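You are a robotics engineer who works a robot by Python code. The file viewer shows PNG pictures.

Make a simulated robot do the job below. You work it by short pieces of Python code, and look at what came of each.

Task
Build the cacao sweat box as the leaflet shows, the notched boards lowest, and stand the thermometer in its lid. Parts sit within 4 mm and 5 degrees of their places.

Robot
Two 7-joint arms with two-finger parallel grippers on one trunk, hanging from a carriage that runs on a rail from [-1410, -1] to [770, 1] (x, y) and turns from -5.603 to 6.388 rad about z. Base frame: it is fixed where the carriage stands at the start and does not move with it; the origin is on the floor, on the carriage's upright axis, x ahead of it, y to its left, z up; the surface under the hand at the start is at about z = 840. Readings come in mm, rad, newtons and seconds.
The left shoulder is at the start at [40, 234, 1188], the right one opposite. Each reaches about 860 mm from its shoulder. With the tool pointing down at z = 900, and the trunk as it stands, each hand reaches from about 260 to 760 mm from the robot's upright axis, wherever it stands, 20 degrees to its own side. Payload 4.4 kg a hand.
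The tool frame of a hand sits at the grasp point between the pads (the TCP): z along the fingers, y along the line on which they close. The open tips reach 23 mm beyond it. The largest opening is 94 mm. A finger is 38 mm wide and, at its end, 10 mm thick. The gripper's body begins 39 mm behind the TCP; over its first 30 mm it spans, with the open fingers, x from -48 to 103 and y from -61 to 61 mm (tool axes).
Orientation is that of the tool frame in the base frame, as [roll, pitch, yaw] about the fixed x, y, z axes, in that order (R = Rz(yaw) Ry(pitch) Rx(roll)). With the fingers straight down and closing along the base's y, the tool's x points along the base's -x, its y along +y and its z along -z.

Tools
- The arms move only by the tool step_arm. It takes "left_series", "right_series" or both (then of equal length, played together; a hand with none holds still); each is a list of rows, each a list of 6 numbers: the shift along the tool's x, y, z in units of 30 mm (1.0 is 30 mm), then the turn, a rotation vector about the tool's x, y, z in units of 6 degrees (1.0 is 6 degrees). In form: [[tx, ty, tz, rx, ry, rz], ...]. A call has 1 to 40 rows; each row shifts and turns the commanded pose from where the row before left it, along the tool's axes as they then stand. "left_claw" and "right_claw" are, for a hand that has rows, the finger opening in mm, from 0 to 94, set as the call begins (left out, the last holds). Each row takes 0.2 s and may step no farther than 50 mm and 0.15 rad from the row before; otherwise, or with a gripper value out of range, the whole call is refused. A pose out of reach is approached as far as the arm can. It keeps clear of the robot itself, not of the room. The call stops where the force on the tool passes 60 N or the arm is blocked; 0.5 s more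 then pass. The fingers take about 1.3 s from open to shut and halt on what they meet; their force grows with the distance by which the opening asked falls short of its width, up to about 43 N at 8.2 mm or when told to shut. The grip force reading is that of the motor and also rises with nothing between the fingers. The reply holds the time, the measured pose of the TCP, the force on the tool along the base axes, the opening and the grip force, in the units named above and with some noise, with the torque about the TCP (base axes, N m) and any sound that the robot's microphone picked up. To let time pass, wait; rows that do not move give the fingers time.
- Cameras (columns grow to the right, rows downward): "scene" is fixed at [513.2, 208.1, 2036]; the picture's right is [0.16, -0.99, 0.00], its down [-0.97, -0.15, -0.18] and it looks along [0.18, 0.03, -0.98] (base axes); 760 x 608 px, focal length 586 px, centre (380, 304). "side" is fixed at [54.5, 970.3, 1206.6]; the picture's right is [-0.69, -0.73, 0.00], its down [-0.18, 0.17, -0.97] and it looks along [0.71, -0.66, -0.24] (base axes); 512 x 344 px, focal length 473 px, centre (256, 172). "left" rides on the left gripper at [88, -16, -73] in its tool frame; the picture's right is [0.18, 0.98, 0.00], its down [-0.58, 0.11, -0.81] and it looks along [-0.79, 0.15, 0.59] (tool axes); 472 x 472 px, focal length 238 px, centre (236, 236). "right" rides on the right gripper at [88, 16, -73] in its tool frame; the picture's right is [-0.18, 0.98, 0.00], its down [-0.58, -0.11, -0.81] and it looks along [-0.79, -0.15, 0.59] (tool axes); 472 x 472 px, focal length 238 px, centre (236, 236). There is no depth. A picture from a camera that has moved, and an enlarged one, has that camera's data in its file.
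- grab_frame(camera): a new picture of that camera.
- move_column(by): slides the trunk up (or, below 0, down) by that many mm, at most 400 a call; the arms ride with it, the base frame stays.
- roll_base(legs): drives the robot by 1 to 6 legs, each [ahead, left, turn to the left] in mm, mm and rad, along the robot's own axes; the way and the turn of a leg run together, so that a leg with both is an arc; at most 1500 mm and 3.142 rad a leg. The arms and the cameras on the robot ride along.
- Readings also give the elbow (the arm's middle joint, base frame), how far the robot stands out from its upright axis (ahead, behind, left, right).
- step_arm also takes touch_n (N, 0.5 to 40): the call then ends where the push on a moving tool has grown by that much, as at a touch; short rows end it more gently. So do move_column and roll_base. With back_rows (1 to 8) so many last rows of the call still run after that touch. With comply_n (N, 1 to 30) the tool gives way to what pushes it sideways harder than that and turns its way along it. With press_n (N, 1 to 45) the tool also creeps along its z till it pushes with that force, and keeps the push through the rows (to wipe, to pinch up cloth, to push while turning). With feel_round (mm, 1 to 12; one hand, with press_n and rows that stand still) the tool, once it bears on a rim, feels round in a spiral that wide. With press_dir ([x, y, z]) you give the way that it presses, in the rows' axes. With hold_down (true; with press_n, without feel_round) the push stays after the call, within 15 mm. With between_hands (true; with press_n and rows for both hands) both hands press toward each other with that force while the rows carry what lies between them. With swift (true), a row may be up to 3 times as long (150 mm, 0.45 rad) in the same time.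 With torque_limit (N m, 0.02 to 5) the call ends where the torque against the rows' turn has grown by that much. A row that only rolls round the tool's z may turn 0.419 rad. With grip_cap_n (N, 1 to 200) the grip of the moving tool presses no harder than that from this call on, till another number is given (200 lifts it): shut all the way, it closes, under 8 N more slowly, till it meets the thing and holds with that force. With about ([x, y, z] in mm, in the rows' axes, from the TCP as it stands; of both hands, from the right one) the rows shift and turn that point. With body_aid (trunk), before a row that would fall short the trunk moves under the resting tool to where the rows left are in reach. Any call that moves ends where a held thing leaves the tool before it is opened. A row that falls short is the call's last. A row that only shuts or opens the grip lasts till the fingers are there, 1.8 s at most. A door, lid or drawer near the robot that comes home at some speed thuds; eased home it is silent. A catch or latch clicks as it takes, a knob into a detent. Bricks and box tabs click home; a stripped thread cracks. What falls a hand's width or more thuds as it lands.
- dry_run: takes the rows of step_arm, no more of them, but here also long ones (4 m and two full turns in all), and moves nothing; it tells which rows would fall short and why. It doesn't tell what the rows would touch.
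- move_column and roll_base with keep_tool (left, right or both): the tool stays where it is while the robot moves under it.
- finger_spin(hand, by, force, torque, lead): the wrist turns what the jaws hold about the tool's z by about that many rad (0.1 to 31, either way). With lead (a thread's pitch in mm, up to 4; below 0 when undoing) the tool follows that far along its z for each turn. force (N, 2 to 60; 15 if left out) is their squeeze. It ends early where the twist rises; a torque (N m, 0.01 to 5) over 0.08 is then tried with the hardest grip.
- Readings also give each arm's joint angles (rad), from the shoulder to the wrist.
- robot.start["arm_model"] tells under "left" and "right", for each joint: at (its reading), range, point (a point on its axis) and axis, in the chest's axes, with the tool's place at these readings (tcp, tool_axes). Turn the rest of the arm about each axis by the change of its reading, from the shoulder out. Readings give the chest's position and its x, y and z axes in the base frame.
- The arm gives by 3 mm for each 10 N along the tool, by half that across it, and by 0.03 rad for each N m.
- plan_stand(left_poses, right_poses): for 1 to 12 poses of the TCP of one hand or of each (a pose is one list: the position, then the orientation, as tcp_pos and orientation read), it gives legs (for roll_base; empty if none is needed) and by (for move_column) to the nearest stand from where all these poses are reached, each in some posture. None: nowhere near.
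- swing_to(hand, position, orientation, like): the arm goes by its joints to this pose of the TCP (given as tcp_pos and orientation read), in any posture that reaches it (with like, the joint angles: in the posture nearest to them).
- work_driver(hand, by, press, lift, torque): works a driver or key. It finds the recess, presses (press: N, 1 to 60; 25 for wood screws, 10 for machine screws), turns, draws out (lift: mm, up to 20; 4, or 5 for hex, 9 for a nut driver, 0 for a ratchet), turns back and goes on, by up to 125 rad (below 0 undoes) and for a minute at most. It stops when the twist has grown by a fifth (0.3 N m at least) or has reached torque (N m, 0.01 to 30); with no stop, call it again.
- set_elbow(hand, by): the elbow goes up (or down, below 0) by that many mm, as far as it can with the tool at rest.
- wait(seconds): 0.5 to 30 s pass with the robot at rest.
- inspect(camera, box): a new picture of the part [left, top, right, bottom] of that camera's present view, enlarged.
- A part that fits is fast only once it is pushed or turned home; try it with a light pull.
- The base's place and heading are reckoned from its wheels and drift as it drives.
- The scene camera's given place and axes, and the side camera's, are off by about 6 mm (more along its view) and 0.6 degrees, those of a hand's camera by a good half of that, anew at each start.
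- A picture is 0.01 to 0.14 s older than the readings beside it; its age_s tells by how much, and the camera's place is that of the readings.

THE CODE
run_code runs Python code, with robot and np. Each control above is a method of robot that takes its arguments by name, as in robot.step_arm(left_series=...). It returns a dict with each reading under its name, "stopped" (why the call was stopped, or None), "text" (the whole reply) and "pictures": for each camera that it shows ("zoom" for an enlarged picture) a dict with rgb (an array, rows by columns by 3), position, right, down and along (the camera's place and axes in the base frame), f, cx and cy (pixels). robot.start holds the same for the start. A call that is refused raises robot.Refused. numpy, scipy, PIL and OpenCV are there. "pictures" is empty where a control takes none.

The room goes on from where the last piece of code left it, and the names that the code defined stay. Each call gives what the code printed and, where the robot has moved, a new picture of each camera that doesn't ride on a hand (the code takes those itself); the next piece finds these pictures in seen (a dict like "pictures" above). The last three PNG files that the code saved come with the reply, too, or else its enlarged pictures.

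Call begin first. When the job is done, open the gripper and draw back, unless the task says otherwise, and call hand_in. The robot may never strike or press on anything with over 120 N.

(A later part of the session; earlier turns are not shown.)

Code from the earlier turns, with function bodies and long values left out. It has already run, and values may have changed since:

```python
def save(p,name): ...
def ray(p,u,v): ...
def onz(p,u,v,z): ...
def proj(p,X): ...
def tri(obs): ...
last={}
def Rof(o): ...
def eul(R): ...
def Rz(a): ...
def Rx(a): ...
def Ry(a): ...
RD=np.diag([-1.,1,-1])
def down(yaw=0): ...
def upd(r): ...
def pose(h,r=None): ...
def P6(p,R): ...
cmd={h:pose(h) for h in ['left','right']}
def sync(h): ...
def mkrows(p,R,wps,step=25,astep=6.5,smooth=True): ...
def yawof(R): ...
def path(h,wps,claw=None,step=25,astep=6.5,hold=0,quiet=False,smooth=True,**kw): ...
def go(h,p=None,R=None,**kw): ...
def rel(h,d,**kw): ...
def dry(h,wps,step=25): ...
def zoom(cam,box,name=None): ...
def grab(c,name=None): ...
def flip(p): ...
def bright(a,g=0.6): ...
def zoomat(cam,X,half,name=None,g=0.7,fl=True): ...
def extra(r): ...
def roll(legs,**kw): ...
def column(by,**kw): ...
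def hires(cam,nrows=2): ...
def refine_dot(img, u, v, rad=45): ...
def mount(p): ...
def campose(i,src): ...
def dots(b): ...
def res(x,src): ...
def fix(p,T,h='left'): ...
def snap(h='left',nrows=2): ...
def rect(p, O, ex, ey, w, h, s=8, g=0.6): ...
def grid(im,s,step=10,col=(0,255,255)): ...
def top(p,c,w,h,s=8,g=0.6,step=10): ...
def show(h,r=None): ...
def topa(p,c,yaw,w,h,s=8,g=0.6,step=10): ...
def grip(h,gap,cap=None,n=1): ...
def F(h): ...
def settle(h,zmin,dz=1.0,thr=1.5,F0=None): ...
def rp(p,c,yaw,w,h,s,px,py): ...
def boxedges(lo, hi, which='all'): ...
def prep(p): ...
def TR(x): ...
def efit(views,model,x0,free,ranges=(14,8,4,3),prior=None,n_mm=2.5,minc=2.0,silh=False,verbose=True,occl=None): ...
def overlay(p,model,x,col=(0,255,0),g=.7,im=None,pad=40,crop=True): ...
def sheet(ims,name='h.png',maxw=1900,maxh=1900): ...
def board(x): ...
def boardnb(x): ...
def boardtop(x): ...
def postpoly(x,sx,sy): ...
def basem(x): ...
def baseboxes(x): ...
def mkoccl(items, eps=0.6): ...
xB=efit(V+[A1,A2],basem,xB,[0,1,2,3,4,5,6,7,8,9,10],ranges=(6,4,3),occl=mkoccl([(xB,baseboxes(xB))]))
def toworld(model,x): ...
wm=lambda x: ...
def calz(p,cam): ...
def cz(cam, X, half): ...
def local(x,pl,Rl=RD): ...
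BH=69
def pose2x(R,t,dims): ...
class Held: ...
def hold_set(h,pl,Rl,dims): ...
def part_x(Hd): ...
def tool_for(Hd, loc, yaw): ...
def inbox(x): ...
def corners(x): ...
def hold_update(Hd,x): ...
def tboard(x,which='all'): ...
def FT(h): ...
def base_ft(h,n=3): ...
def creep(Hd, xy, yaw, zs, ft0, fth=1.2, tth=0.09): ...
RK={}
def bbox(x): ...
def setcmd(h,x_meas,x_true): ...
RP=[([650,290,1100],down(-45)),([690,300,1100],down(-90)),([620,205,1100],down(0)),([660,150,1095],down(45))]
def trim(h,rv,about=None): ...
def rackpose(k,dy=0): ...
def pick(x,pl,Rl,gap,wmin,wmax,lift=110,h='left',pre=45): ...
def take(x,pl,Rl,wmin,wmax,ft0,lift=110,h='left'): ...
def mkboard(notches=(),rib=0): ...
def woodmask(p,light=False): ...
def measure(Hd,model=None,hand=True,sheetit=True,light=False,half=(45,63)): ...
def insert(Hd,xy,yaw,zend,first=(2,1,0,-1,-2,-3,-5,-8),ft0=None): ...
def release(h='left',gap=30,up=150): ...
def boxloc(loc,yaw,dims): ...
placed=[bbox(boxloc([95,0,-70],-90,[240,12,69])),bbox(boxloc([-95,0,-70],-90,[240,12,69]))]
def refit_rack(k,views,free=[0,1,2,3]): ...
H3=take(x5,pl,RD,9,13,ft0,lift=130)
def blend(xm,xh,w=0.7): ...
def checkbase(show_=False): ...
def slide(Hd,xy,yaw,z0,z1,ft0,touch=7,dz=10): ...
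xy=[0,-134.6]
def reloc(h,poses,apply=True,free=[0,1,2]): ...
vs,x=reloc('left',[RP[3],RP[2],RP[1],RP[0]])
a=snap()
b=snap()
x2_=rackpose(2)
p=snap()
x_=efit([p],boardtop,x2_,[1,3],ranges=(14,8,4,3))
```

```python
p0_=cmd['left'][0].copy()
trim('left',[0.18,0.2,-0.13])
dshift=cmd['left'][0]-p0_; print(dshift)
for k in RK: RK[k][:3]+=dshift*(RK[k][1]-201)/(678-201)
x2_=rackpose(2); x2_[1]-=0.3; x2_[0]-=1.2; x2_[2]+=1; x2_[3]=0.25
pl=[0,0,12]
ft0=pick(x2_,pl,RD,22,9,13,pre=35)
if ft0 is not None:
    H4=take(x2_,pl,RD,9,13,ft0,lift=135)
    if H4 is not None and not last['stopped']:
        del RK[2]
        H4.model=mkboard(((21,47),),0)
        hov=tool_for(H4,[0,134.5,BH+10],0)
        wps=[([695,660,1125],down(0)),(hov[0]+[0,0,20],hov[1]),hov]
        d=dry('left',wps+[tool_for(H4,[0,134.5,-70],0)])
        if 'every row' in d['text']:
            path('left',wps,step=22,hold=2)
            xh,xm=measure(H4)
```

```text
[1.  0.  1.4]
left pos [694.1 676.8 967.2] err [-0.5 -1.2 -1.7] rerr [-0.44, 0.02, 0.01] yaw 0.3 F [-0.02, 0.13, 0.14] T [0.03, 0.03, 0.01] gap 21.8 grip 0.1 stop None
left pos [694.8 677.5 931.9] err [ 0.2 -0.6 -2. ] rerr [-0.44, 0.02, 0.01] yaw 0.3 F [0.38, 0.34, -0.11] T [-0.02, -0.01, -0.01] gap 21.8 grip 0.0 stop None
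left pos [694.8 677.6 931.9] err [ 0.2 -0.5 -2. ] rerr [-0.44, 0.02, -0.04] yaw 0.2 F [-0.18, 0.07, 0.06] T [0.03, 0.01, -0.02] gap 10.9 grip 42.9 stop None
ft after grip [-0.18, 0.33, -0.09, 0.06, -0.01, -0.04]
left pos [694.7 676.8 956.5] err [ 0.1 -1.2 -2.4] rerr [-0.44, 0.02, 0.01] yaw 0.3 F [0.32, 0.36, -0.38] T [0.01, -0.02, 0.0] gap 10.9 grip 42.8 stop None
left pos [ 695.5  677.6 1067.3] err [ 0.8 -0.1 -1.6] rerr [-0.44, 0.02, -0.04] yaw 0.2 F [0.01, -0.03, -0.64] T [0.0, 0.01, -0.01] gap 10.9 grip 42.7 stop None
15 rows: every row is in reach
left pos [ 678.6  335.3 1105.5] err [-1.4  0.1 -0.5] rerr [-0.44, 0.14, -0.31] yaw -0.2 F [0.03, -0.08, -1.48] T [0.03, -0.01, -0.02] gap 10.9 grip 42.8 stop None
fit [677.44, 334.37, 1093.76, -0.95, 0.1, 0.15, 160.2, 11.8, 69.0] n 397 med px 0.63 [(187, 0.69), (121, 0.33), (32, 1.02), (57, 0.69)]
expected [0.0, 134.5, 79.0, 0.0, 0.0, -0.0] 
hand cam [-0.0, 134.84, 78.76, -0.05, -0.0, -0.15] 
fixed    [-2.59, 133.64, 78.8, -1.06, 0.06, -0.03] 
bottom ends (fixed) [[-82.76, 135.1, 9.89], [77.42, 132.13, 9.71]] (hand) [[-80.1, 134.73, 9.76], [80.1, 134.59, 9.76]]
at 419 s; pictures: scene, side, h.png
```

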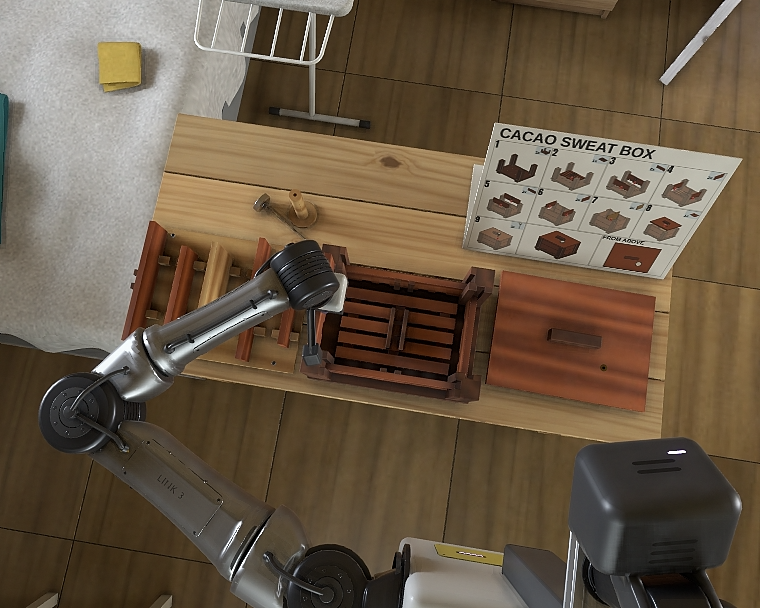

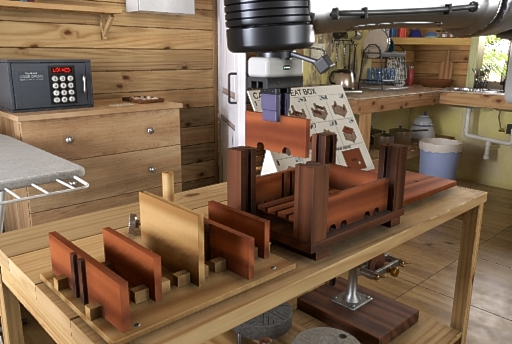

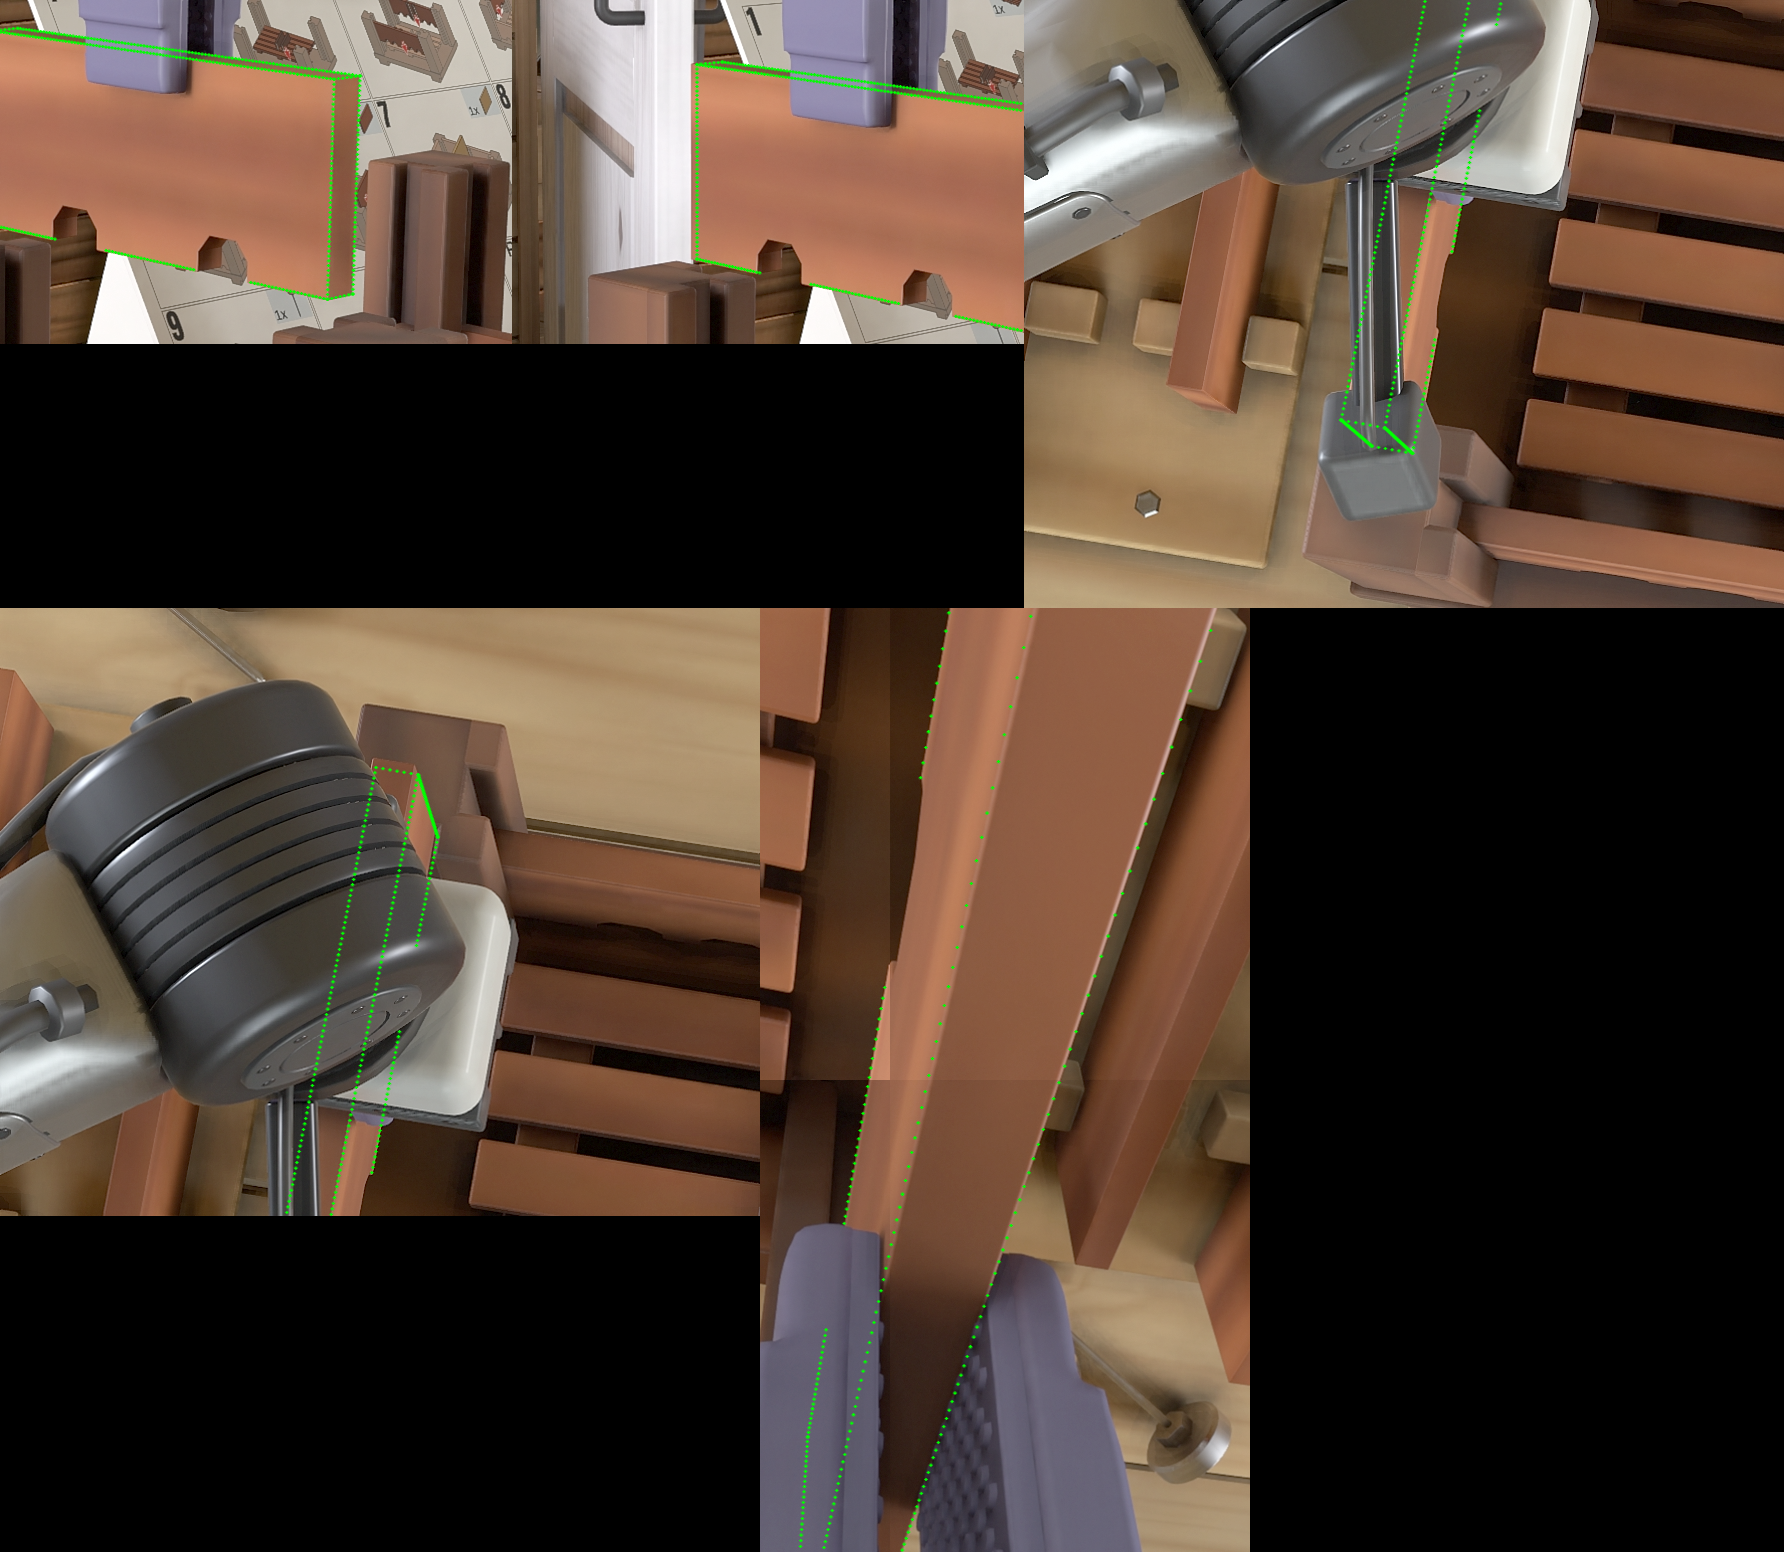

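```python
def refix(Hd,xh,free=[0,1,2,4],ranges=(8,6,4,3)):
    x=part_x(Hd); x0=x.copy(); x0[3]=xh[3]; x0[5]=(xh[5]+x[5])/2
    occ=mkoccl([(xB,baseboxes(xB)),bbox(x)]+placed)
    x2=efit(Hd.vs,Hd.model,x0,free,ranges=ranges,prior=[(0,x[0],1),(1,x[1],1),(2,x[2],2)],occl=occ)
    print('fixed   ',np.round(inbox(x2)[:6],2).tolist(),'bottom ends',np.round(corners(x2),2).tolist())
    return x2
xm=refix(H4,xh)
sheet([overlay(p,H4.model,xm,crop=False) for p in H4.vs])
```

```text
fit [678.2, 334.67, 1093.82, 0.06, -0.08, 0.11, 160.2, 11.8, 69.0] n 380 med px 0.58 [(185, 0.54), (121, 0.37), (35, 1.15), (39, 1.17)]
fixed    [-1.83, 133.95, 78.85, -0.05, -0.11, -0.07] bottom ends [[-81.8, 133.93, 9.7], [78.4, 133.79, 10.01]]
at 419 s; pictures: h.png
```

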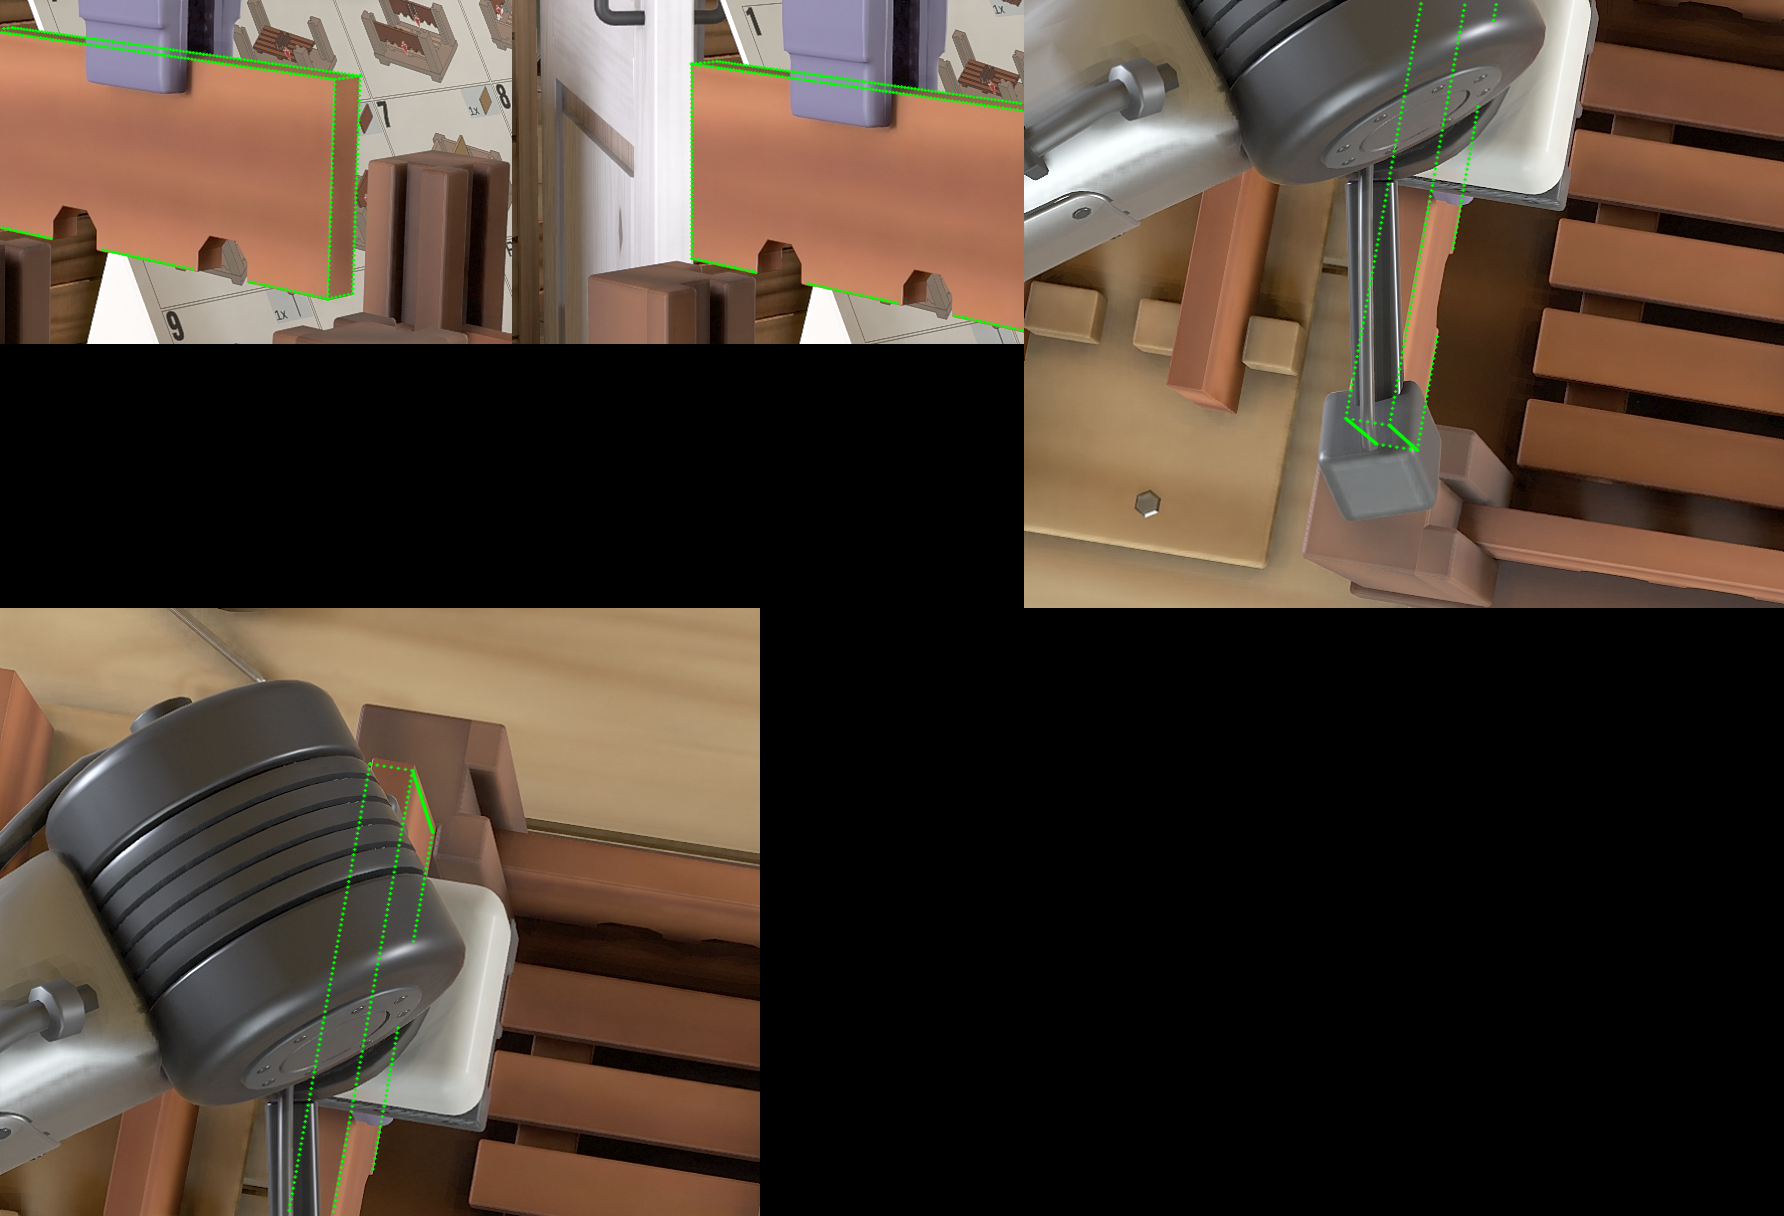

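```python
xq=boxloc([-1.2,134.0,78.85],-0.3,xm[6:9]); hold_update(H4,xq)
xy=[0,134.5]
ok=insert(H4,xy,0,-139)
a=cz('side',[680,300,970],90); sheet([bright(a['rgb'],.7)])
```

```text
left pos [ 681.2  335.9 1099. ] err [-0.   0.2 -1.1] rerr [-0.44, 0.02, -0.09] yaw 0.3 F [0.45, -0.16, -0.86] T [0.0, -0.03, 0.02] gap 10.9 grip 43.7 stop None
  zb 2.0 [0.0, -0.2, 0.0] [-0.0, 0.01, -0.03]
  zb 1.0 [-0.1, 0.2, 0.1] [-0.01, 0.01, 0.01]
  zb 0.0 [-0.0, -0.2, -0.2] [-0.0, 0.03, 0.02]
  zb -1.0 [0.0, 0.4, 0.8] [0.05, 0.08, -0.06]
  zb -2.0 [0.1, 0.8, 0.4] [0.08, -0.0, -0.03]
  zb -3.0 [-0.2, 1.1, 0.1] [0.02, -0.02, -0.04]
  zb -5.0 [-0.3, 0.6, -0.3] [0.05, -0.0, -0.02]
  zb -8.0 [-0.0, 0.2, -0.0] [0.03, 0.02, -0.02]
  zb -18.0 [0.2, 1.0, 0.3] [0.11, 0.04, -0.09] [0.0, 134.5]
  zb -135.0 [-0.3, 0.2, -0.1] [-0.0, 0.04, -0.01] [0.07, 134.9]
  zb -137.0 [-0.0, -0.2, 0.1] [-0.01, -0.0, -0.02]
  zb -138.0 [-0.1, 0.7, 0.3] [0.02, 0.05, -0.03]
  zb -139.0 [-0.9, 1.9, 2.6] [0.08, 0.03, -0.04]
seated at -139.0
at 450 s; pictures: scene, side, h.png
```

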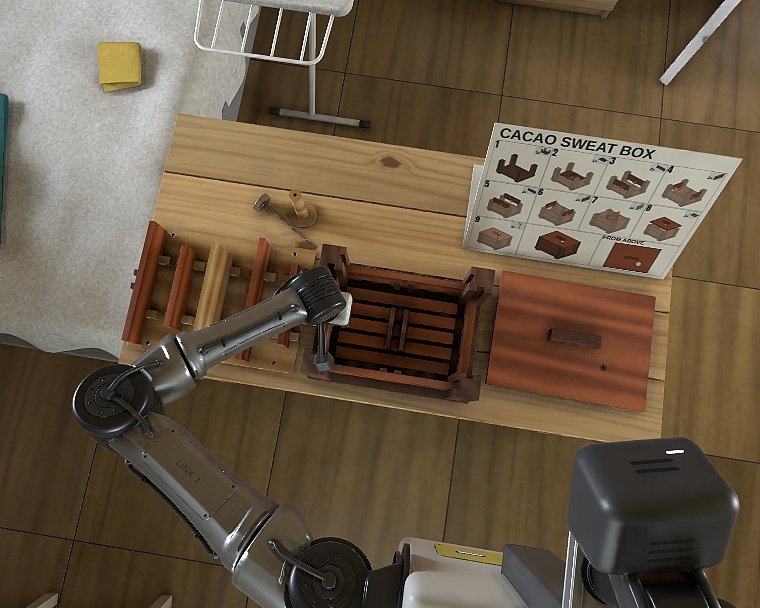

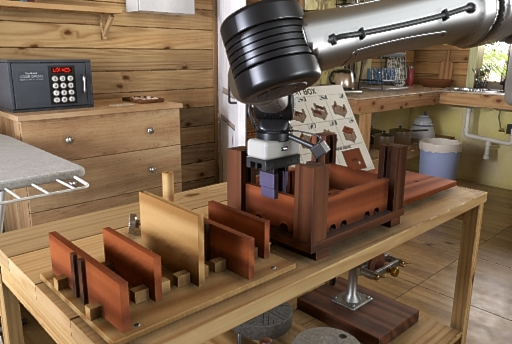

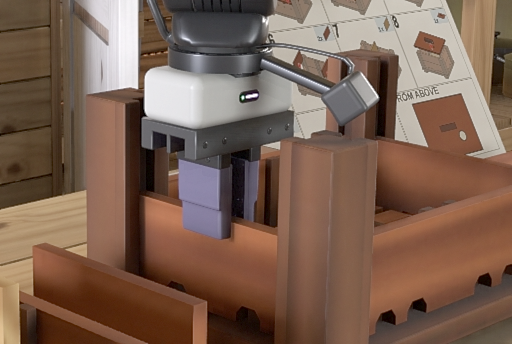

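```python
release(up=140)
placed.append(bbox(boxloc([0,134.5,-70],0,[160,12,69])))
checkbase()
vs,x=reloc('left',[([690,290,1100],down(-90)),([640,215,1100],down(0)@Ry(15)),([660,150,1095],down(45)),([650,290,1100],down(-45))],apply=False)
RB,tB=TR(x)
def topb(p,x,loc,w,h,s,step=10,g=.55):
    RB,tB=TR(x); return grid(rect(p,tB+RB@np.array(loc,float),-RB[:,1],RB[:,0],w,h,s,g),s,step)
sheet([topb(p,x,[0,0,-70],70,220,4.2) for p in vs]+[topb(woodmask(cz('scene',[680,201,945],90)),xB,[0,0,-70],70,220,4.2)])
```

```text
left pos [680.8 334.4 955.4] err [-0.4 -2.2 -1.7] rerr [-0.21, 0.03, -0.15] yaw 0.3 F [-0.03, -0.02, -0.01] T [0.0, -0.03, 0.0] gap 30.3 grip 0.0 stop None
left pos [682.3 334.5 997.6] err [ 1.1 -2.1  0.5] rerr [-0.21, 0.03, -0.15] yaw 0.3 F [0.2, -0.6, -0.5] T [-0.01, -0.01, -0.02] gap 30.3 grip 0.1 stop None
left pos [ 682.1  335.5 1096.8] err [ 0.9 -1.1 -0.3] rerr [-0.21, -0.09, -0.15] yaw 0.3 F [-0.1, 0.2, -0.1] T [-0.03, -0.02, 0.0] gap 30.3 grip 0.0 stop None
base shift [0.1, 0.07, -0.02]
left pos [ 689.8  289.7 1101.1] err [-0.2 -0.3  1.1] rerr [-0.4, 0.09, -0.33] yaw -90.3 F [0.31, 0.49, -0.07] T [0.01, -0.02, 0.01] gap 93.7 grip 0.1 stop None
left pos [ 640.1  213.5 1099. ] err [ 0.1 -1.5 -1. ] rerr [-0.25, -0.16, -0.14] yaw -0.1 F [-0.21, -0.04, 0.0] T [0.01, 0.01, -0.03] gap 93.7 grip 0.1 stop None
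left pos [ 658.9  149.5 1096. ] err [-1.1 -0.5  1. ] rerr [-0.39, -0.14, -0.22] yaw 44.8 F [0.21, 0.14, -0.07] T [0.0, 0.02, 0.02] gap 93.7 grip 0.0 stop None
left pos [ 650.6  290.  1099.6] err [ 0.6  0.  -0.4] rerr [-0.55, 0.06, -0.07] yaw -45.1 F [-0.41, 0.26, 0.15] T [0.02, 0.04, 0.02] gap 93.7 grip 0.0 stop None
fit [680.1, 201.92, 1014.35, 0.11, 0.03, 0.18, 94.9, 134.54, 21.38, 7.2, 8.86, 139.6] n 1950 med px 0.90 [(522, 1.12), (490, 0.86), (463, 0.66), (475, 0.86)]
delta [-0.14, 0.94, -0.2, 0.0, 0.0, 0.0] free6 [-0.24, 0.84, 0.07, 0.11, 0.03, -0.02]
at 472 s; pictures: scene, side, h.png
```

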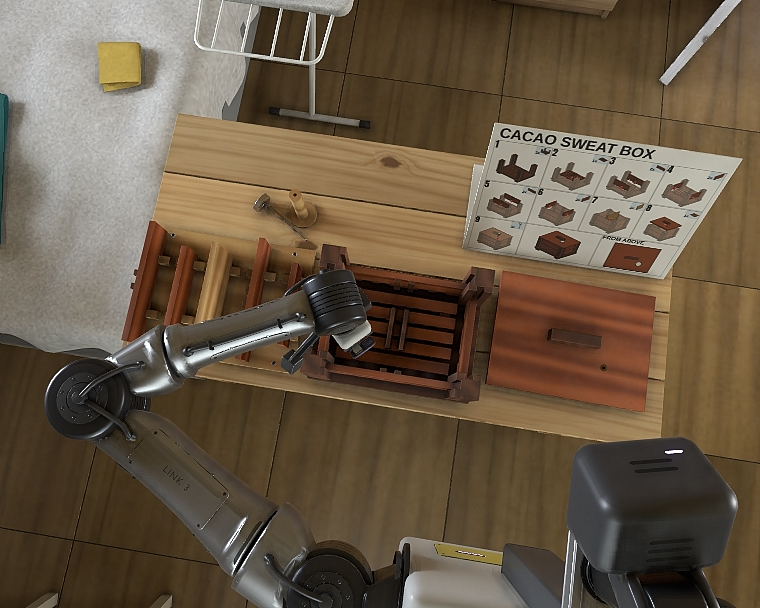

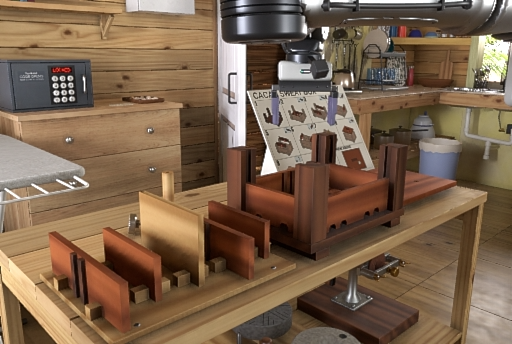

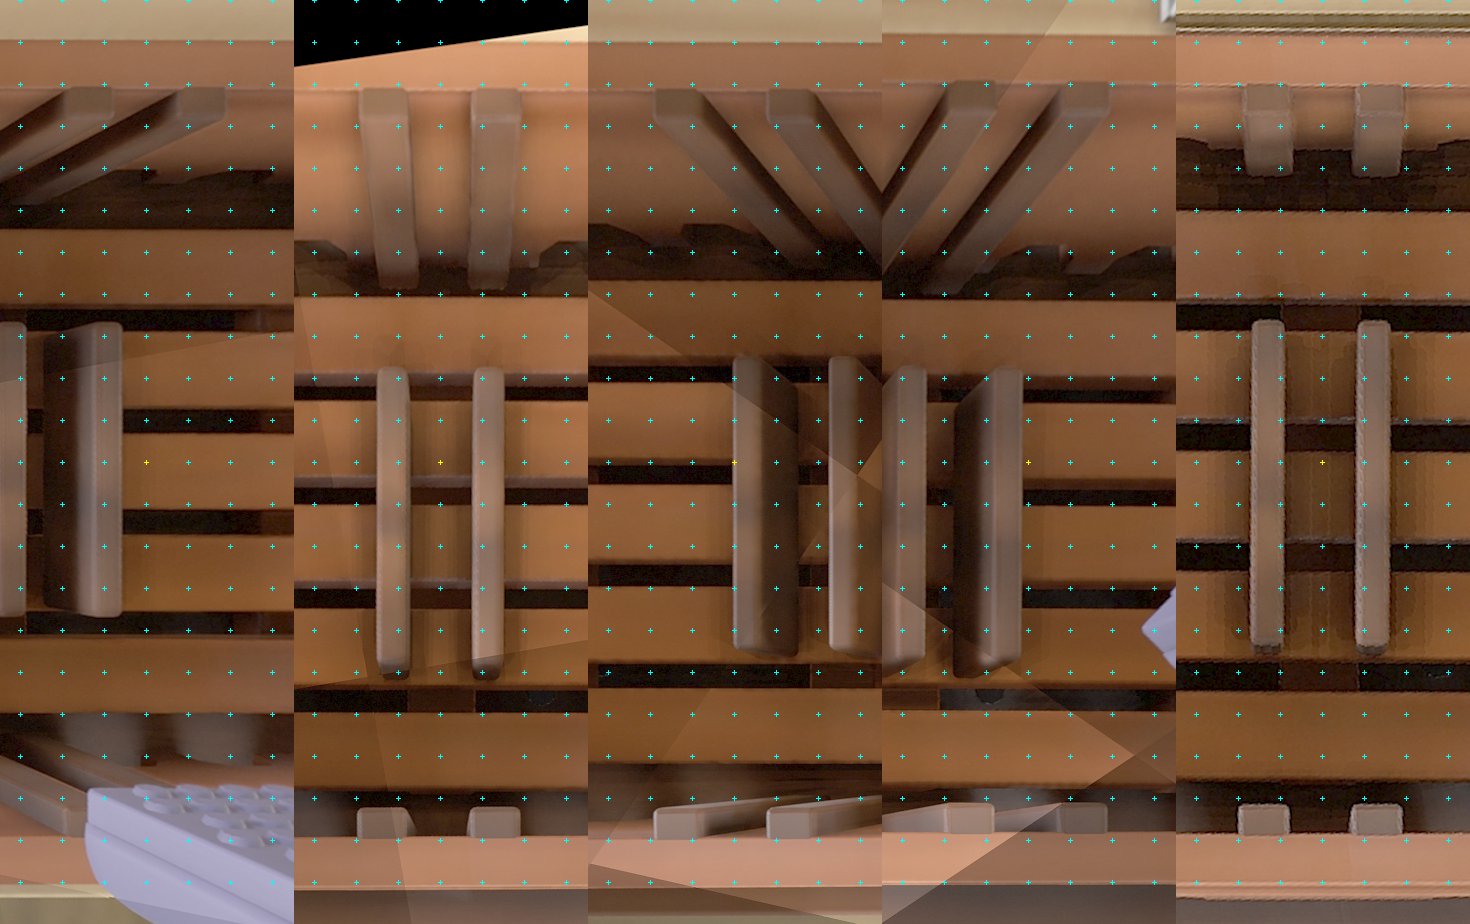

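```python
setcmd('left',x,xB)
dry('left',[([739,493,1100],down(0)),([775,245,1100],down(90)),([775,245,1014],down(90))])
dry('left',[([739,715,1040],down(0)),([739,715,919],down(0)),([739,715,1110],down(0)),([660,300,1115],down(-50)),([585,157,1100],down(-90))])
def lineup(k,pl,gap=22):
    y=RK[k][1]
    go('left',[670,y-45,1070],down(0)@Ry(10),claw=94,hold=2); a=snap()
    go('left',[670,y+45,1070],down(0)@Ry(10),hold=2); b=snap()
    occ=mkoccl([bbox(RK[j]) for j in RK if j!=k]); x0=rackpose(k); x0[2]=920 if k!=4 else 968.5
    best=efit([a,b],boardnb,x0,[0,1,2,3],ranges=(20,14,8,4,3),occl=occ,n_mm=1.5); RK[k]=best; x=rackpose(k); x[3]=(best[3]+xB[3])/2
    go('left',*local(x,np.array(pl)+[0,0,62]),claw=gap,hold=6)
    p=snap(); x_=efit([p],boardtop,x,[1],ranges=(14,8,4,3)); print('hover dy',x_[1]-x[1])
    sheet([overlay(q,board,x) for q in (a,b,p)]); x[1]=x_[1]
    return x
x6=lineup(6,[44,0,0])
```

```text
20 rows: every row is in reach
33 rows: every row is in reach
left pos [ 670.2  447.5 1067.7] err [ 0.2 -0.4 -2.3] rerr [-0.26, -0.14, -0.39] yaw -0.4 F [0.21, -0.04, -0.27] T [0.01, -0.01, 0.02] gap 93.7 grip 0.1 stop None
left pos [ 670.1  537.7 1068.1] err [ 0.1 -0.2 -1.9] rerr [-0.26, -0.14, -0.39] yaw -0.4 F [-0.31, -0.18, -0.46] T [-0.01, 0.01, -0.01] gap 93.7 grip 0.0 stop None
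fit [692.13, 492.86, 923.05, 0.48, 0.03, 0.18, 240.0, 11.8, 69.0] n 688 med px 0.41 [(358, 0.51), (330, 0.33)]
left pos [736.3 492.2 983. ] err [ 0.1 -0.7 -2. ] rerr [-0.21, -0.09, -0.33] yaw -0.0 F [-0.03, -0.06, 0.22] T [0.0, 0.01, 0.01] gap 22.2 grip 0.0 stop None
fit [692.13, 492.36, 923.05, 0.29, 0.03, 0.18, 240.0, 11.8, 69.0] n 75 med px 0.68 [(75, 0.68)]
hover dy -0.505559653844557
at 481 s; pictures: scene, side, h.png
```

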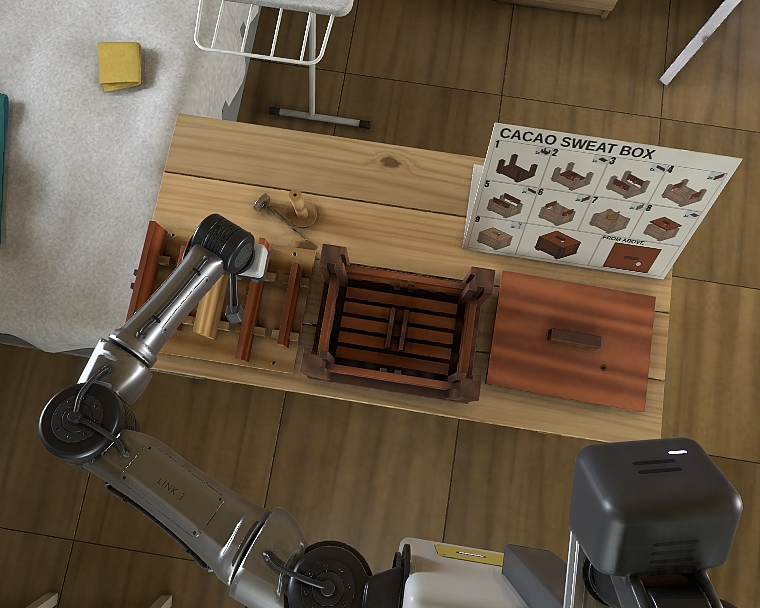

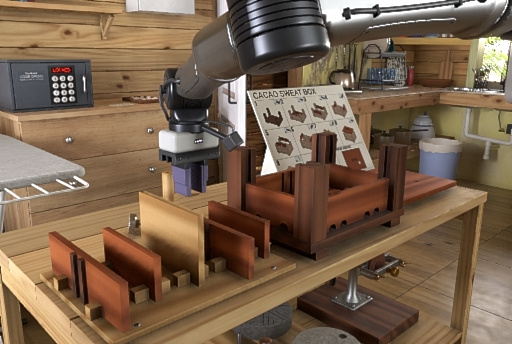

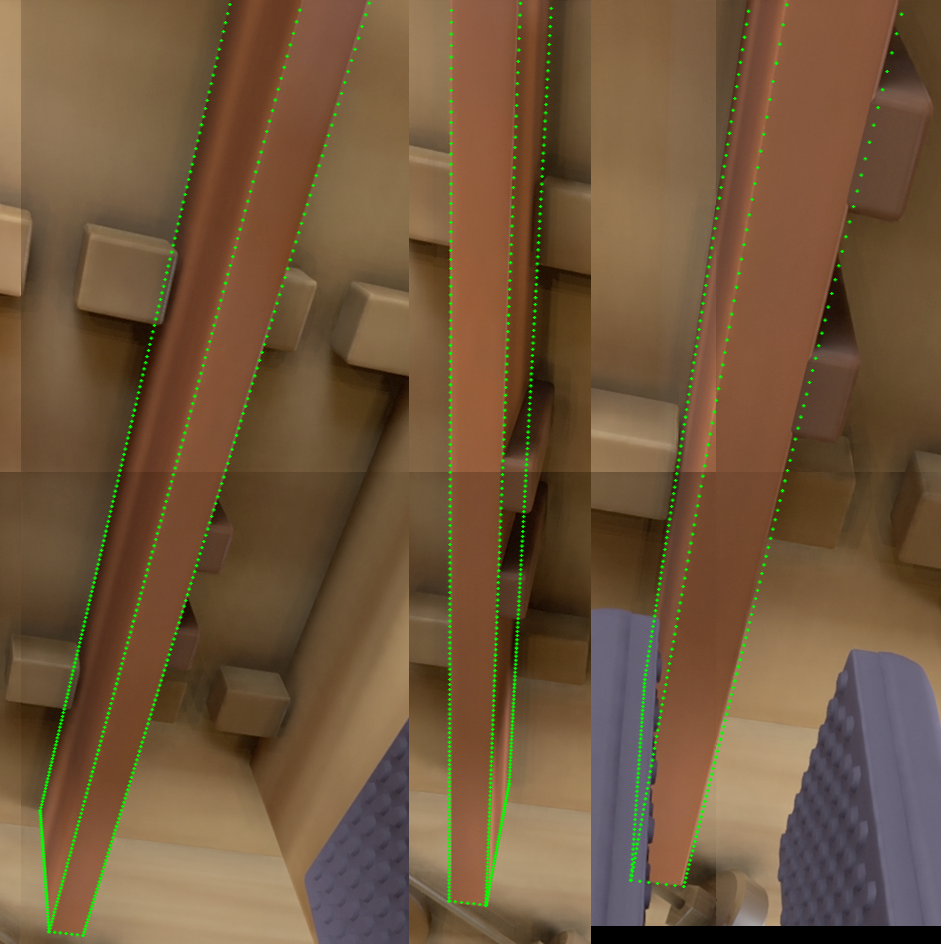

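```python
x6[0]=694.2; x6[2]=921.5
pl=[44,0,0]
ft0=pick(x6,pl,RD,22,9,13,pre=40)
if ft0 is not None:
    H5=take(x6,pl,RD,9,13,ft0,lift=135)
    if H5 is not None and not last['stopped']:
        del RK[6]
        H5.model=mkboard((),1)
        hov=tool_for(H5,[95,0,BH+10],90)
        wps=[([739,493,1115],down(0)),([760,370,1115],down(45)),(hov[0]+[0,0,20],hov[1]),hov]
        d=dry('left',wps+[tool_for(H5,[95,0,-1],90)])
        if 'every row' in d['text']:
            path('left',wps,step=22,hold=2)
            xh,xm=measure(H5); xm2=refix(H5,xh)
print(last['left_joint angles'])
```

```text
left pos [738.5 491.8 960.8] err [ 0.3 -0.7 -0.7] rerr [-0.21, -0.09, -0.33] yaw -0.0 F [0.23, 0.21, -0.1] T [0.01, 0.02, -0.04] gap 22.2 grip 0.1 stop None
left pos [737.7 491.1 919.9] err [-0.5 -1.5 -1.6] rerr [-0.21, -0.09, -0.33] yaw -0.0 F [-0.3, 0.28, -0.03] T [0.01, -0.02, 0.04] gap 22.2 grip 0.1 stop None
left pos [737.7 491.1 920. ] err [-0.5 -1.5 -1.5] rerr [-0.21, -0.09, -0.33] yaw -0.0 F [0.03, 0.24, -0.18] T [0.02, 0.0, -0.01] gap 11.5 grip 42.5 stop None
ft after grip [0.22, 0.22, 0.03, -0.01, 0.01, -0.0]
left pos [738.1 490.5 945. ] err [-0.1 -2.  -1.5] rerr [-0.21, -0.15, -0.33] yaw -0.0 F [-0.14, -0.17, -1.38] T [-0.03, -0.06, 0.01] gap 11.5 grip 42.9 stop None
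left pos [ 739.   492.8 1055.4] err [ 0.7  0.6 -1.1] rerr [-0.21, -0.15, -0.33] yaw -0.0 F [0.16, -0.06, -1.39] T [0.0, -0.04, 0.0] gap 11.5 grip 43.4 stop None
17 rows: every row is in reach
left pos [ 775.3  244.9 1094.3] err [ 0.1 -0.   0.7] rerr [-0.47, 0.0, -0.35] yaw 89.8 F [0.23, 0.0, -1.49] T [0.07, 0.02, 0.02] gap 11.5 grip 43.2 stop None
fit [775.67, 200.69, 1092.64, 89.6, 0.08, 0.02, 240.0, 11.8, 69.0] n 959 med px 0.58 [(262, 0.64), (243, 0.65), (301, 0.41), (153, 0.65)]
expected [95.0, -0.0, 79.0, 90.0, 0.0, 0.0] 
hand cam [94.41, 0.69, 77.4, 89.93, -0.0, -0.15] 
fixed    [95.39, -0.23, 78.15, 89.49, 0.26, -0.02] 
bottom ends (fixed) [[94.34, -120.53, 9.7], [96.47, 119.46, 8.61]] (hand) [[94.45, -119.31, 8.4], [94.74, 120.69, 8.4]]
fit [775.52, 200.72, 1092.62, 90.04, -0.16, -0.04, 240.0, 11.8, 69.0] n 945 med px 0.93 [(242, 1.0), (264, 0.95), (278, 0.95), (161, 0.64)]
fixed    [95.23, -0.19, 78.13, 89.93, 0.02, -0.08] bottom ends [[95.18, -120.21, 9.17], [95.47, 119.79, 9.09]]
[1.426, 0.857, -1.461, 1.838, 1.482, -1.592, 2.541]
at 499 s; pictures: scene, side, h.png
```

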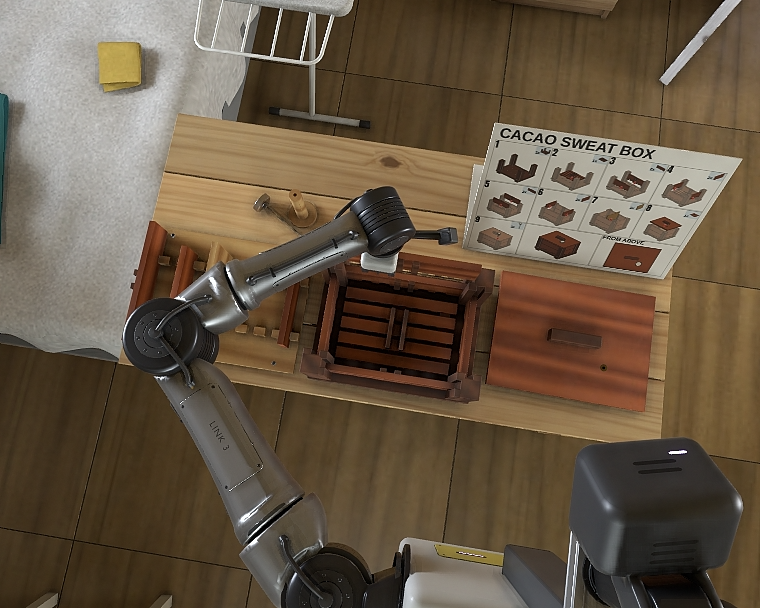

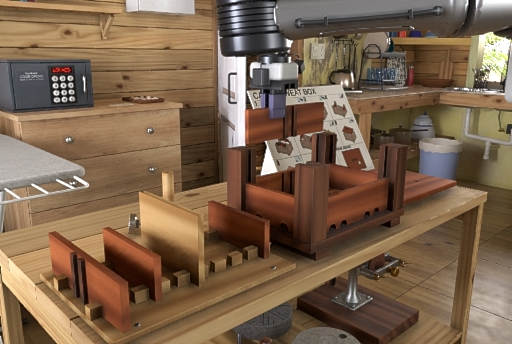

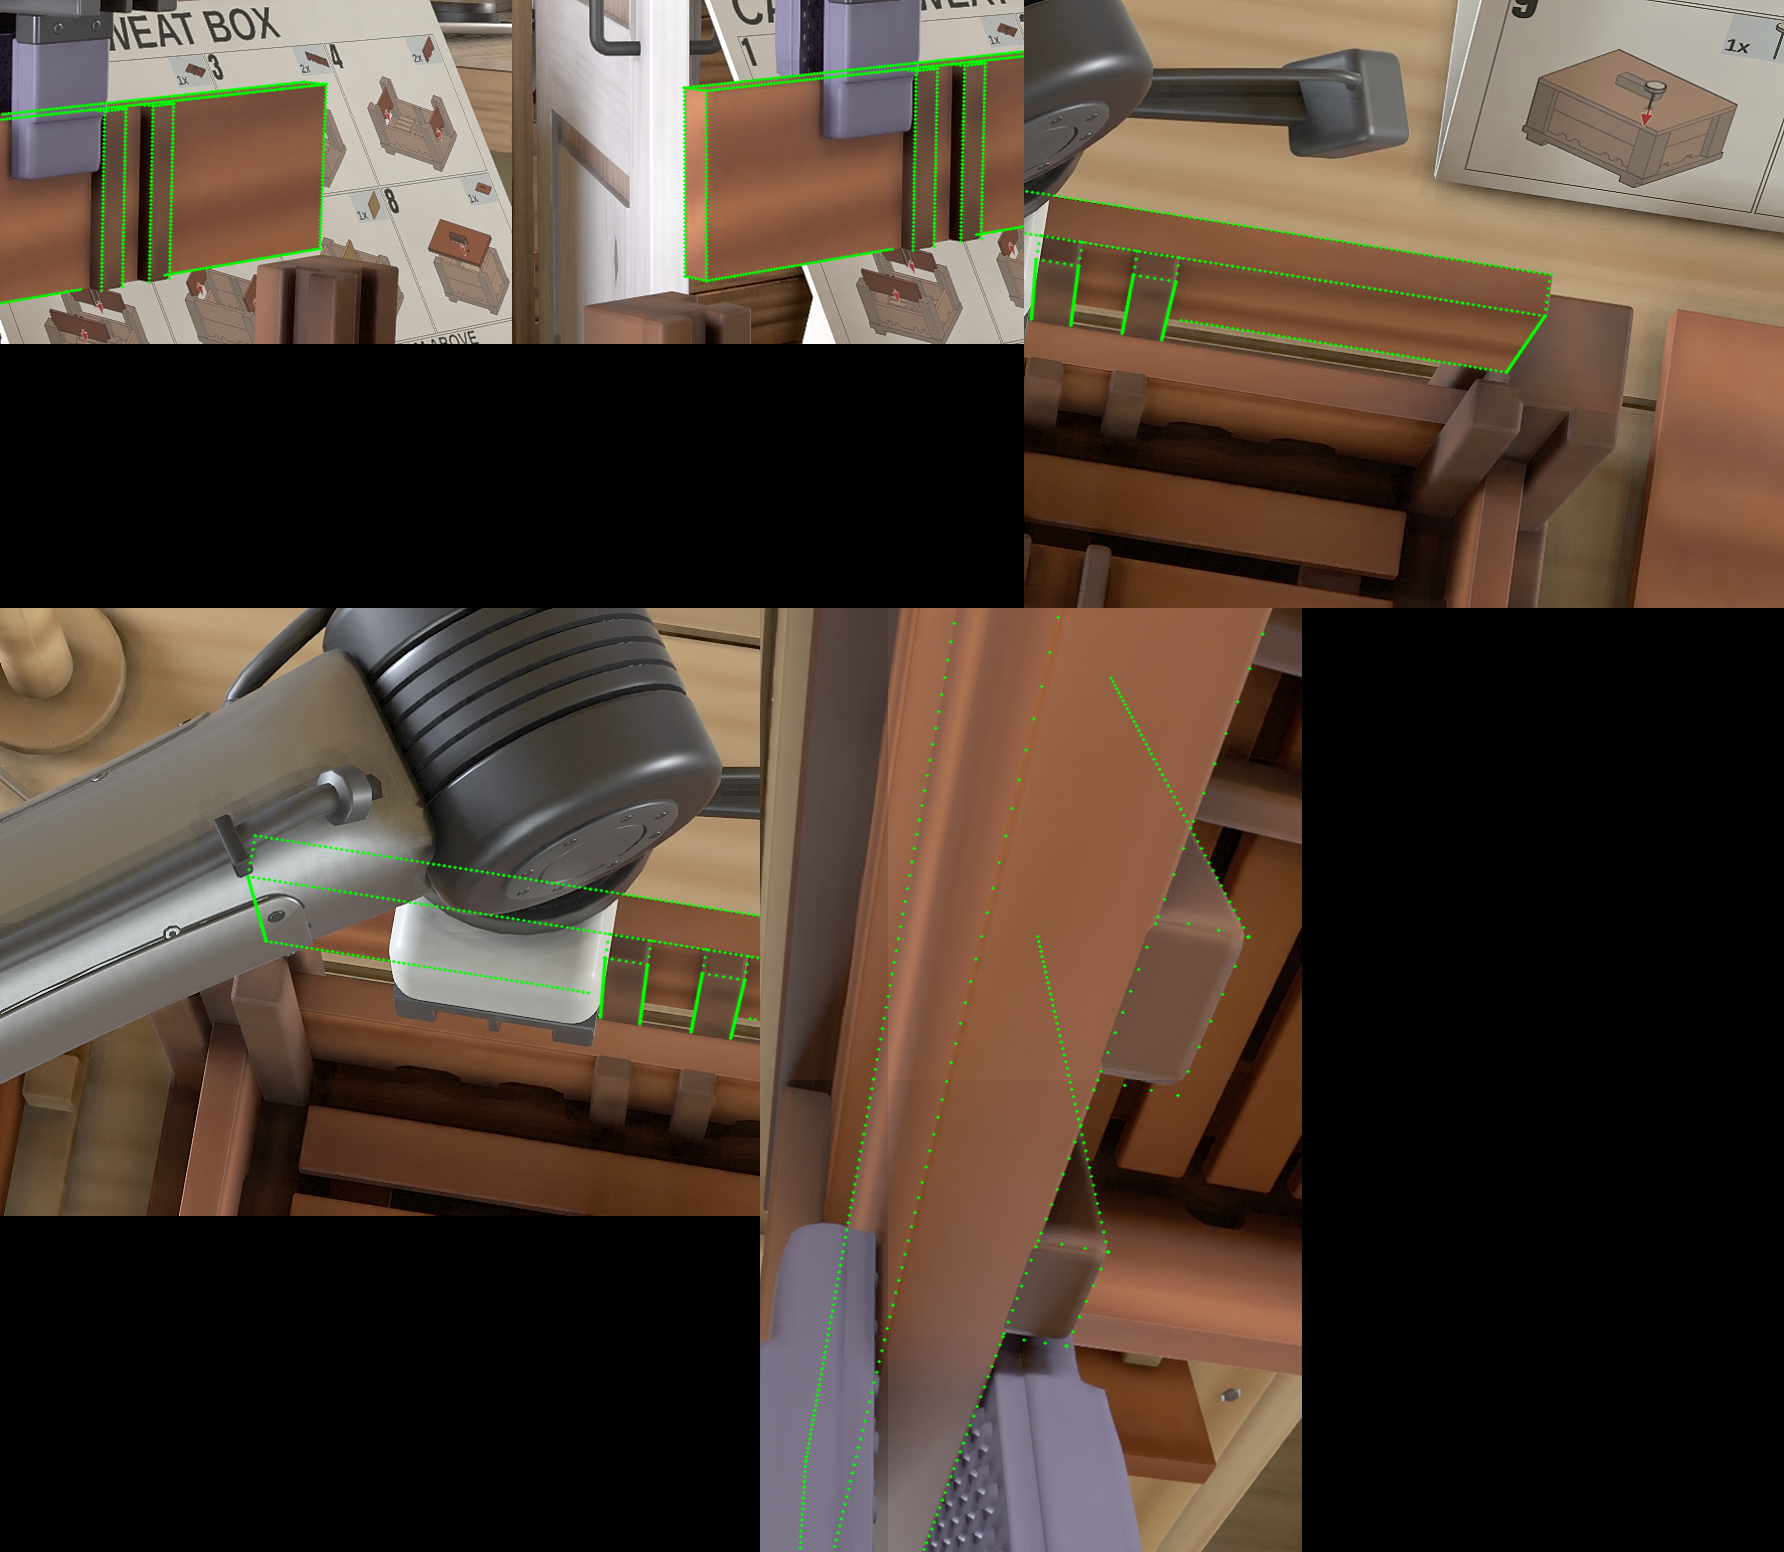

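```python
xq=boxloc([95.3,-0.2,78.15],89.58,xm[6:9]); hold_update(H5,xq)
xy=[95,0]
ok=insert(H5,xy,90,-69.5)
a=cz('side',[720,200,990],110); sheet([bright(a['rgb'],.7)])
```

```text
left pos [ 774.8  244.9 1088.4] err [ 0.2 -0.2 -0.1] rerr [-0.41, -0.07, -0.25] yaw 90.3 F [0.11, -0.09, -1.37] T [0.08, 0.01, 0.0] gap 11.5 grip 43.4 stop None
  zb 2.0 [0.0, -0.3, -0.1] [0.01, -0.01, 0.03]
  zb 1.0 [-0.2, -0.1, 0.0] [0.03, -0.03, -0.02]
  zb 0.0 [-0.2, -0.0, -0.2] [-0.03, 0.01, -0.03]
  zb -1.0 [0.1, -0.1, 0.2] [0.01, -0.01, 0.04]
  zb -2.0 [0.0, -0.3, -0.1] [0.07, -0.01, -0.05]
  zb -3.0 [-0.1, 0.0, 0.4] [-0.0, 0.0, 0.0]
  zb -5.0 [0.0, 0.1, 0.1] [-0.02, 0.0, -0.01]
  zb -8.0 [-0.3, 0.1, 0.1] [0.04, 0.05, 0.0]
  zb -65.5 [-0.3, -0.2, -0.3] [0.01, 0.0, -0.02] [95, 0]
  zb -67.5 [-0.2, -0.1, -0.2] [0.02, -0.02, -0.01]
  zb -68.5 [0.1, 0.1, -0.1] [-0.01, -0.03, -0.03]
  zb -69.5 [-0.6, -0.8, 3.0] [0.11, -0.01, -0.02]
seated at -69.5
at 521 s; pictures: scene, side, h.png
```

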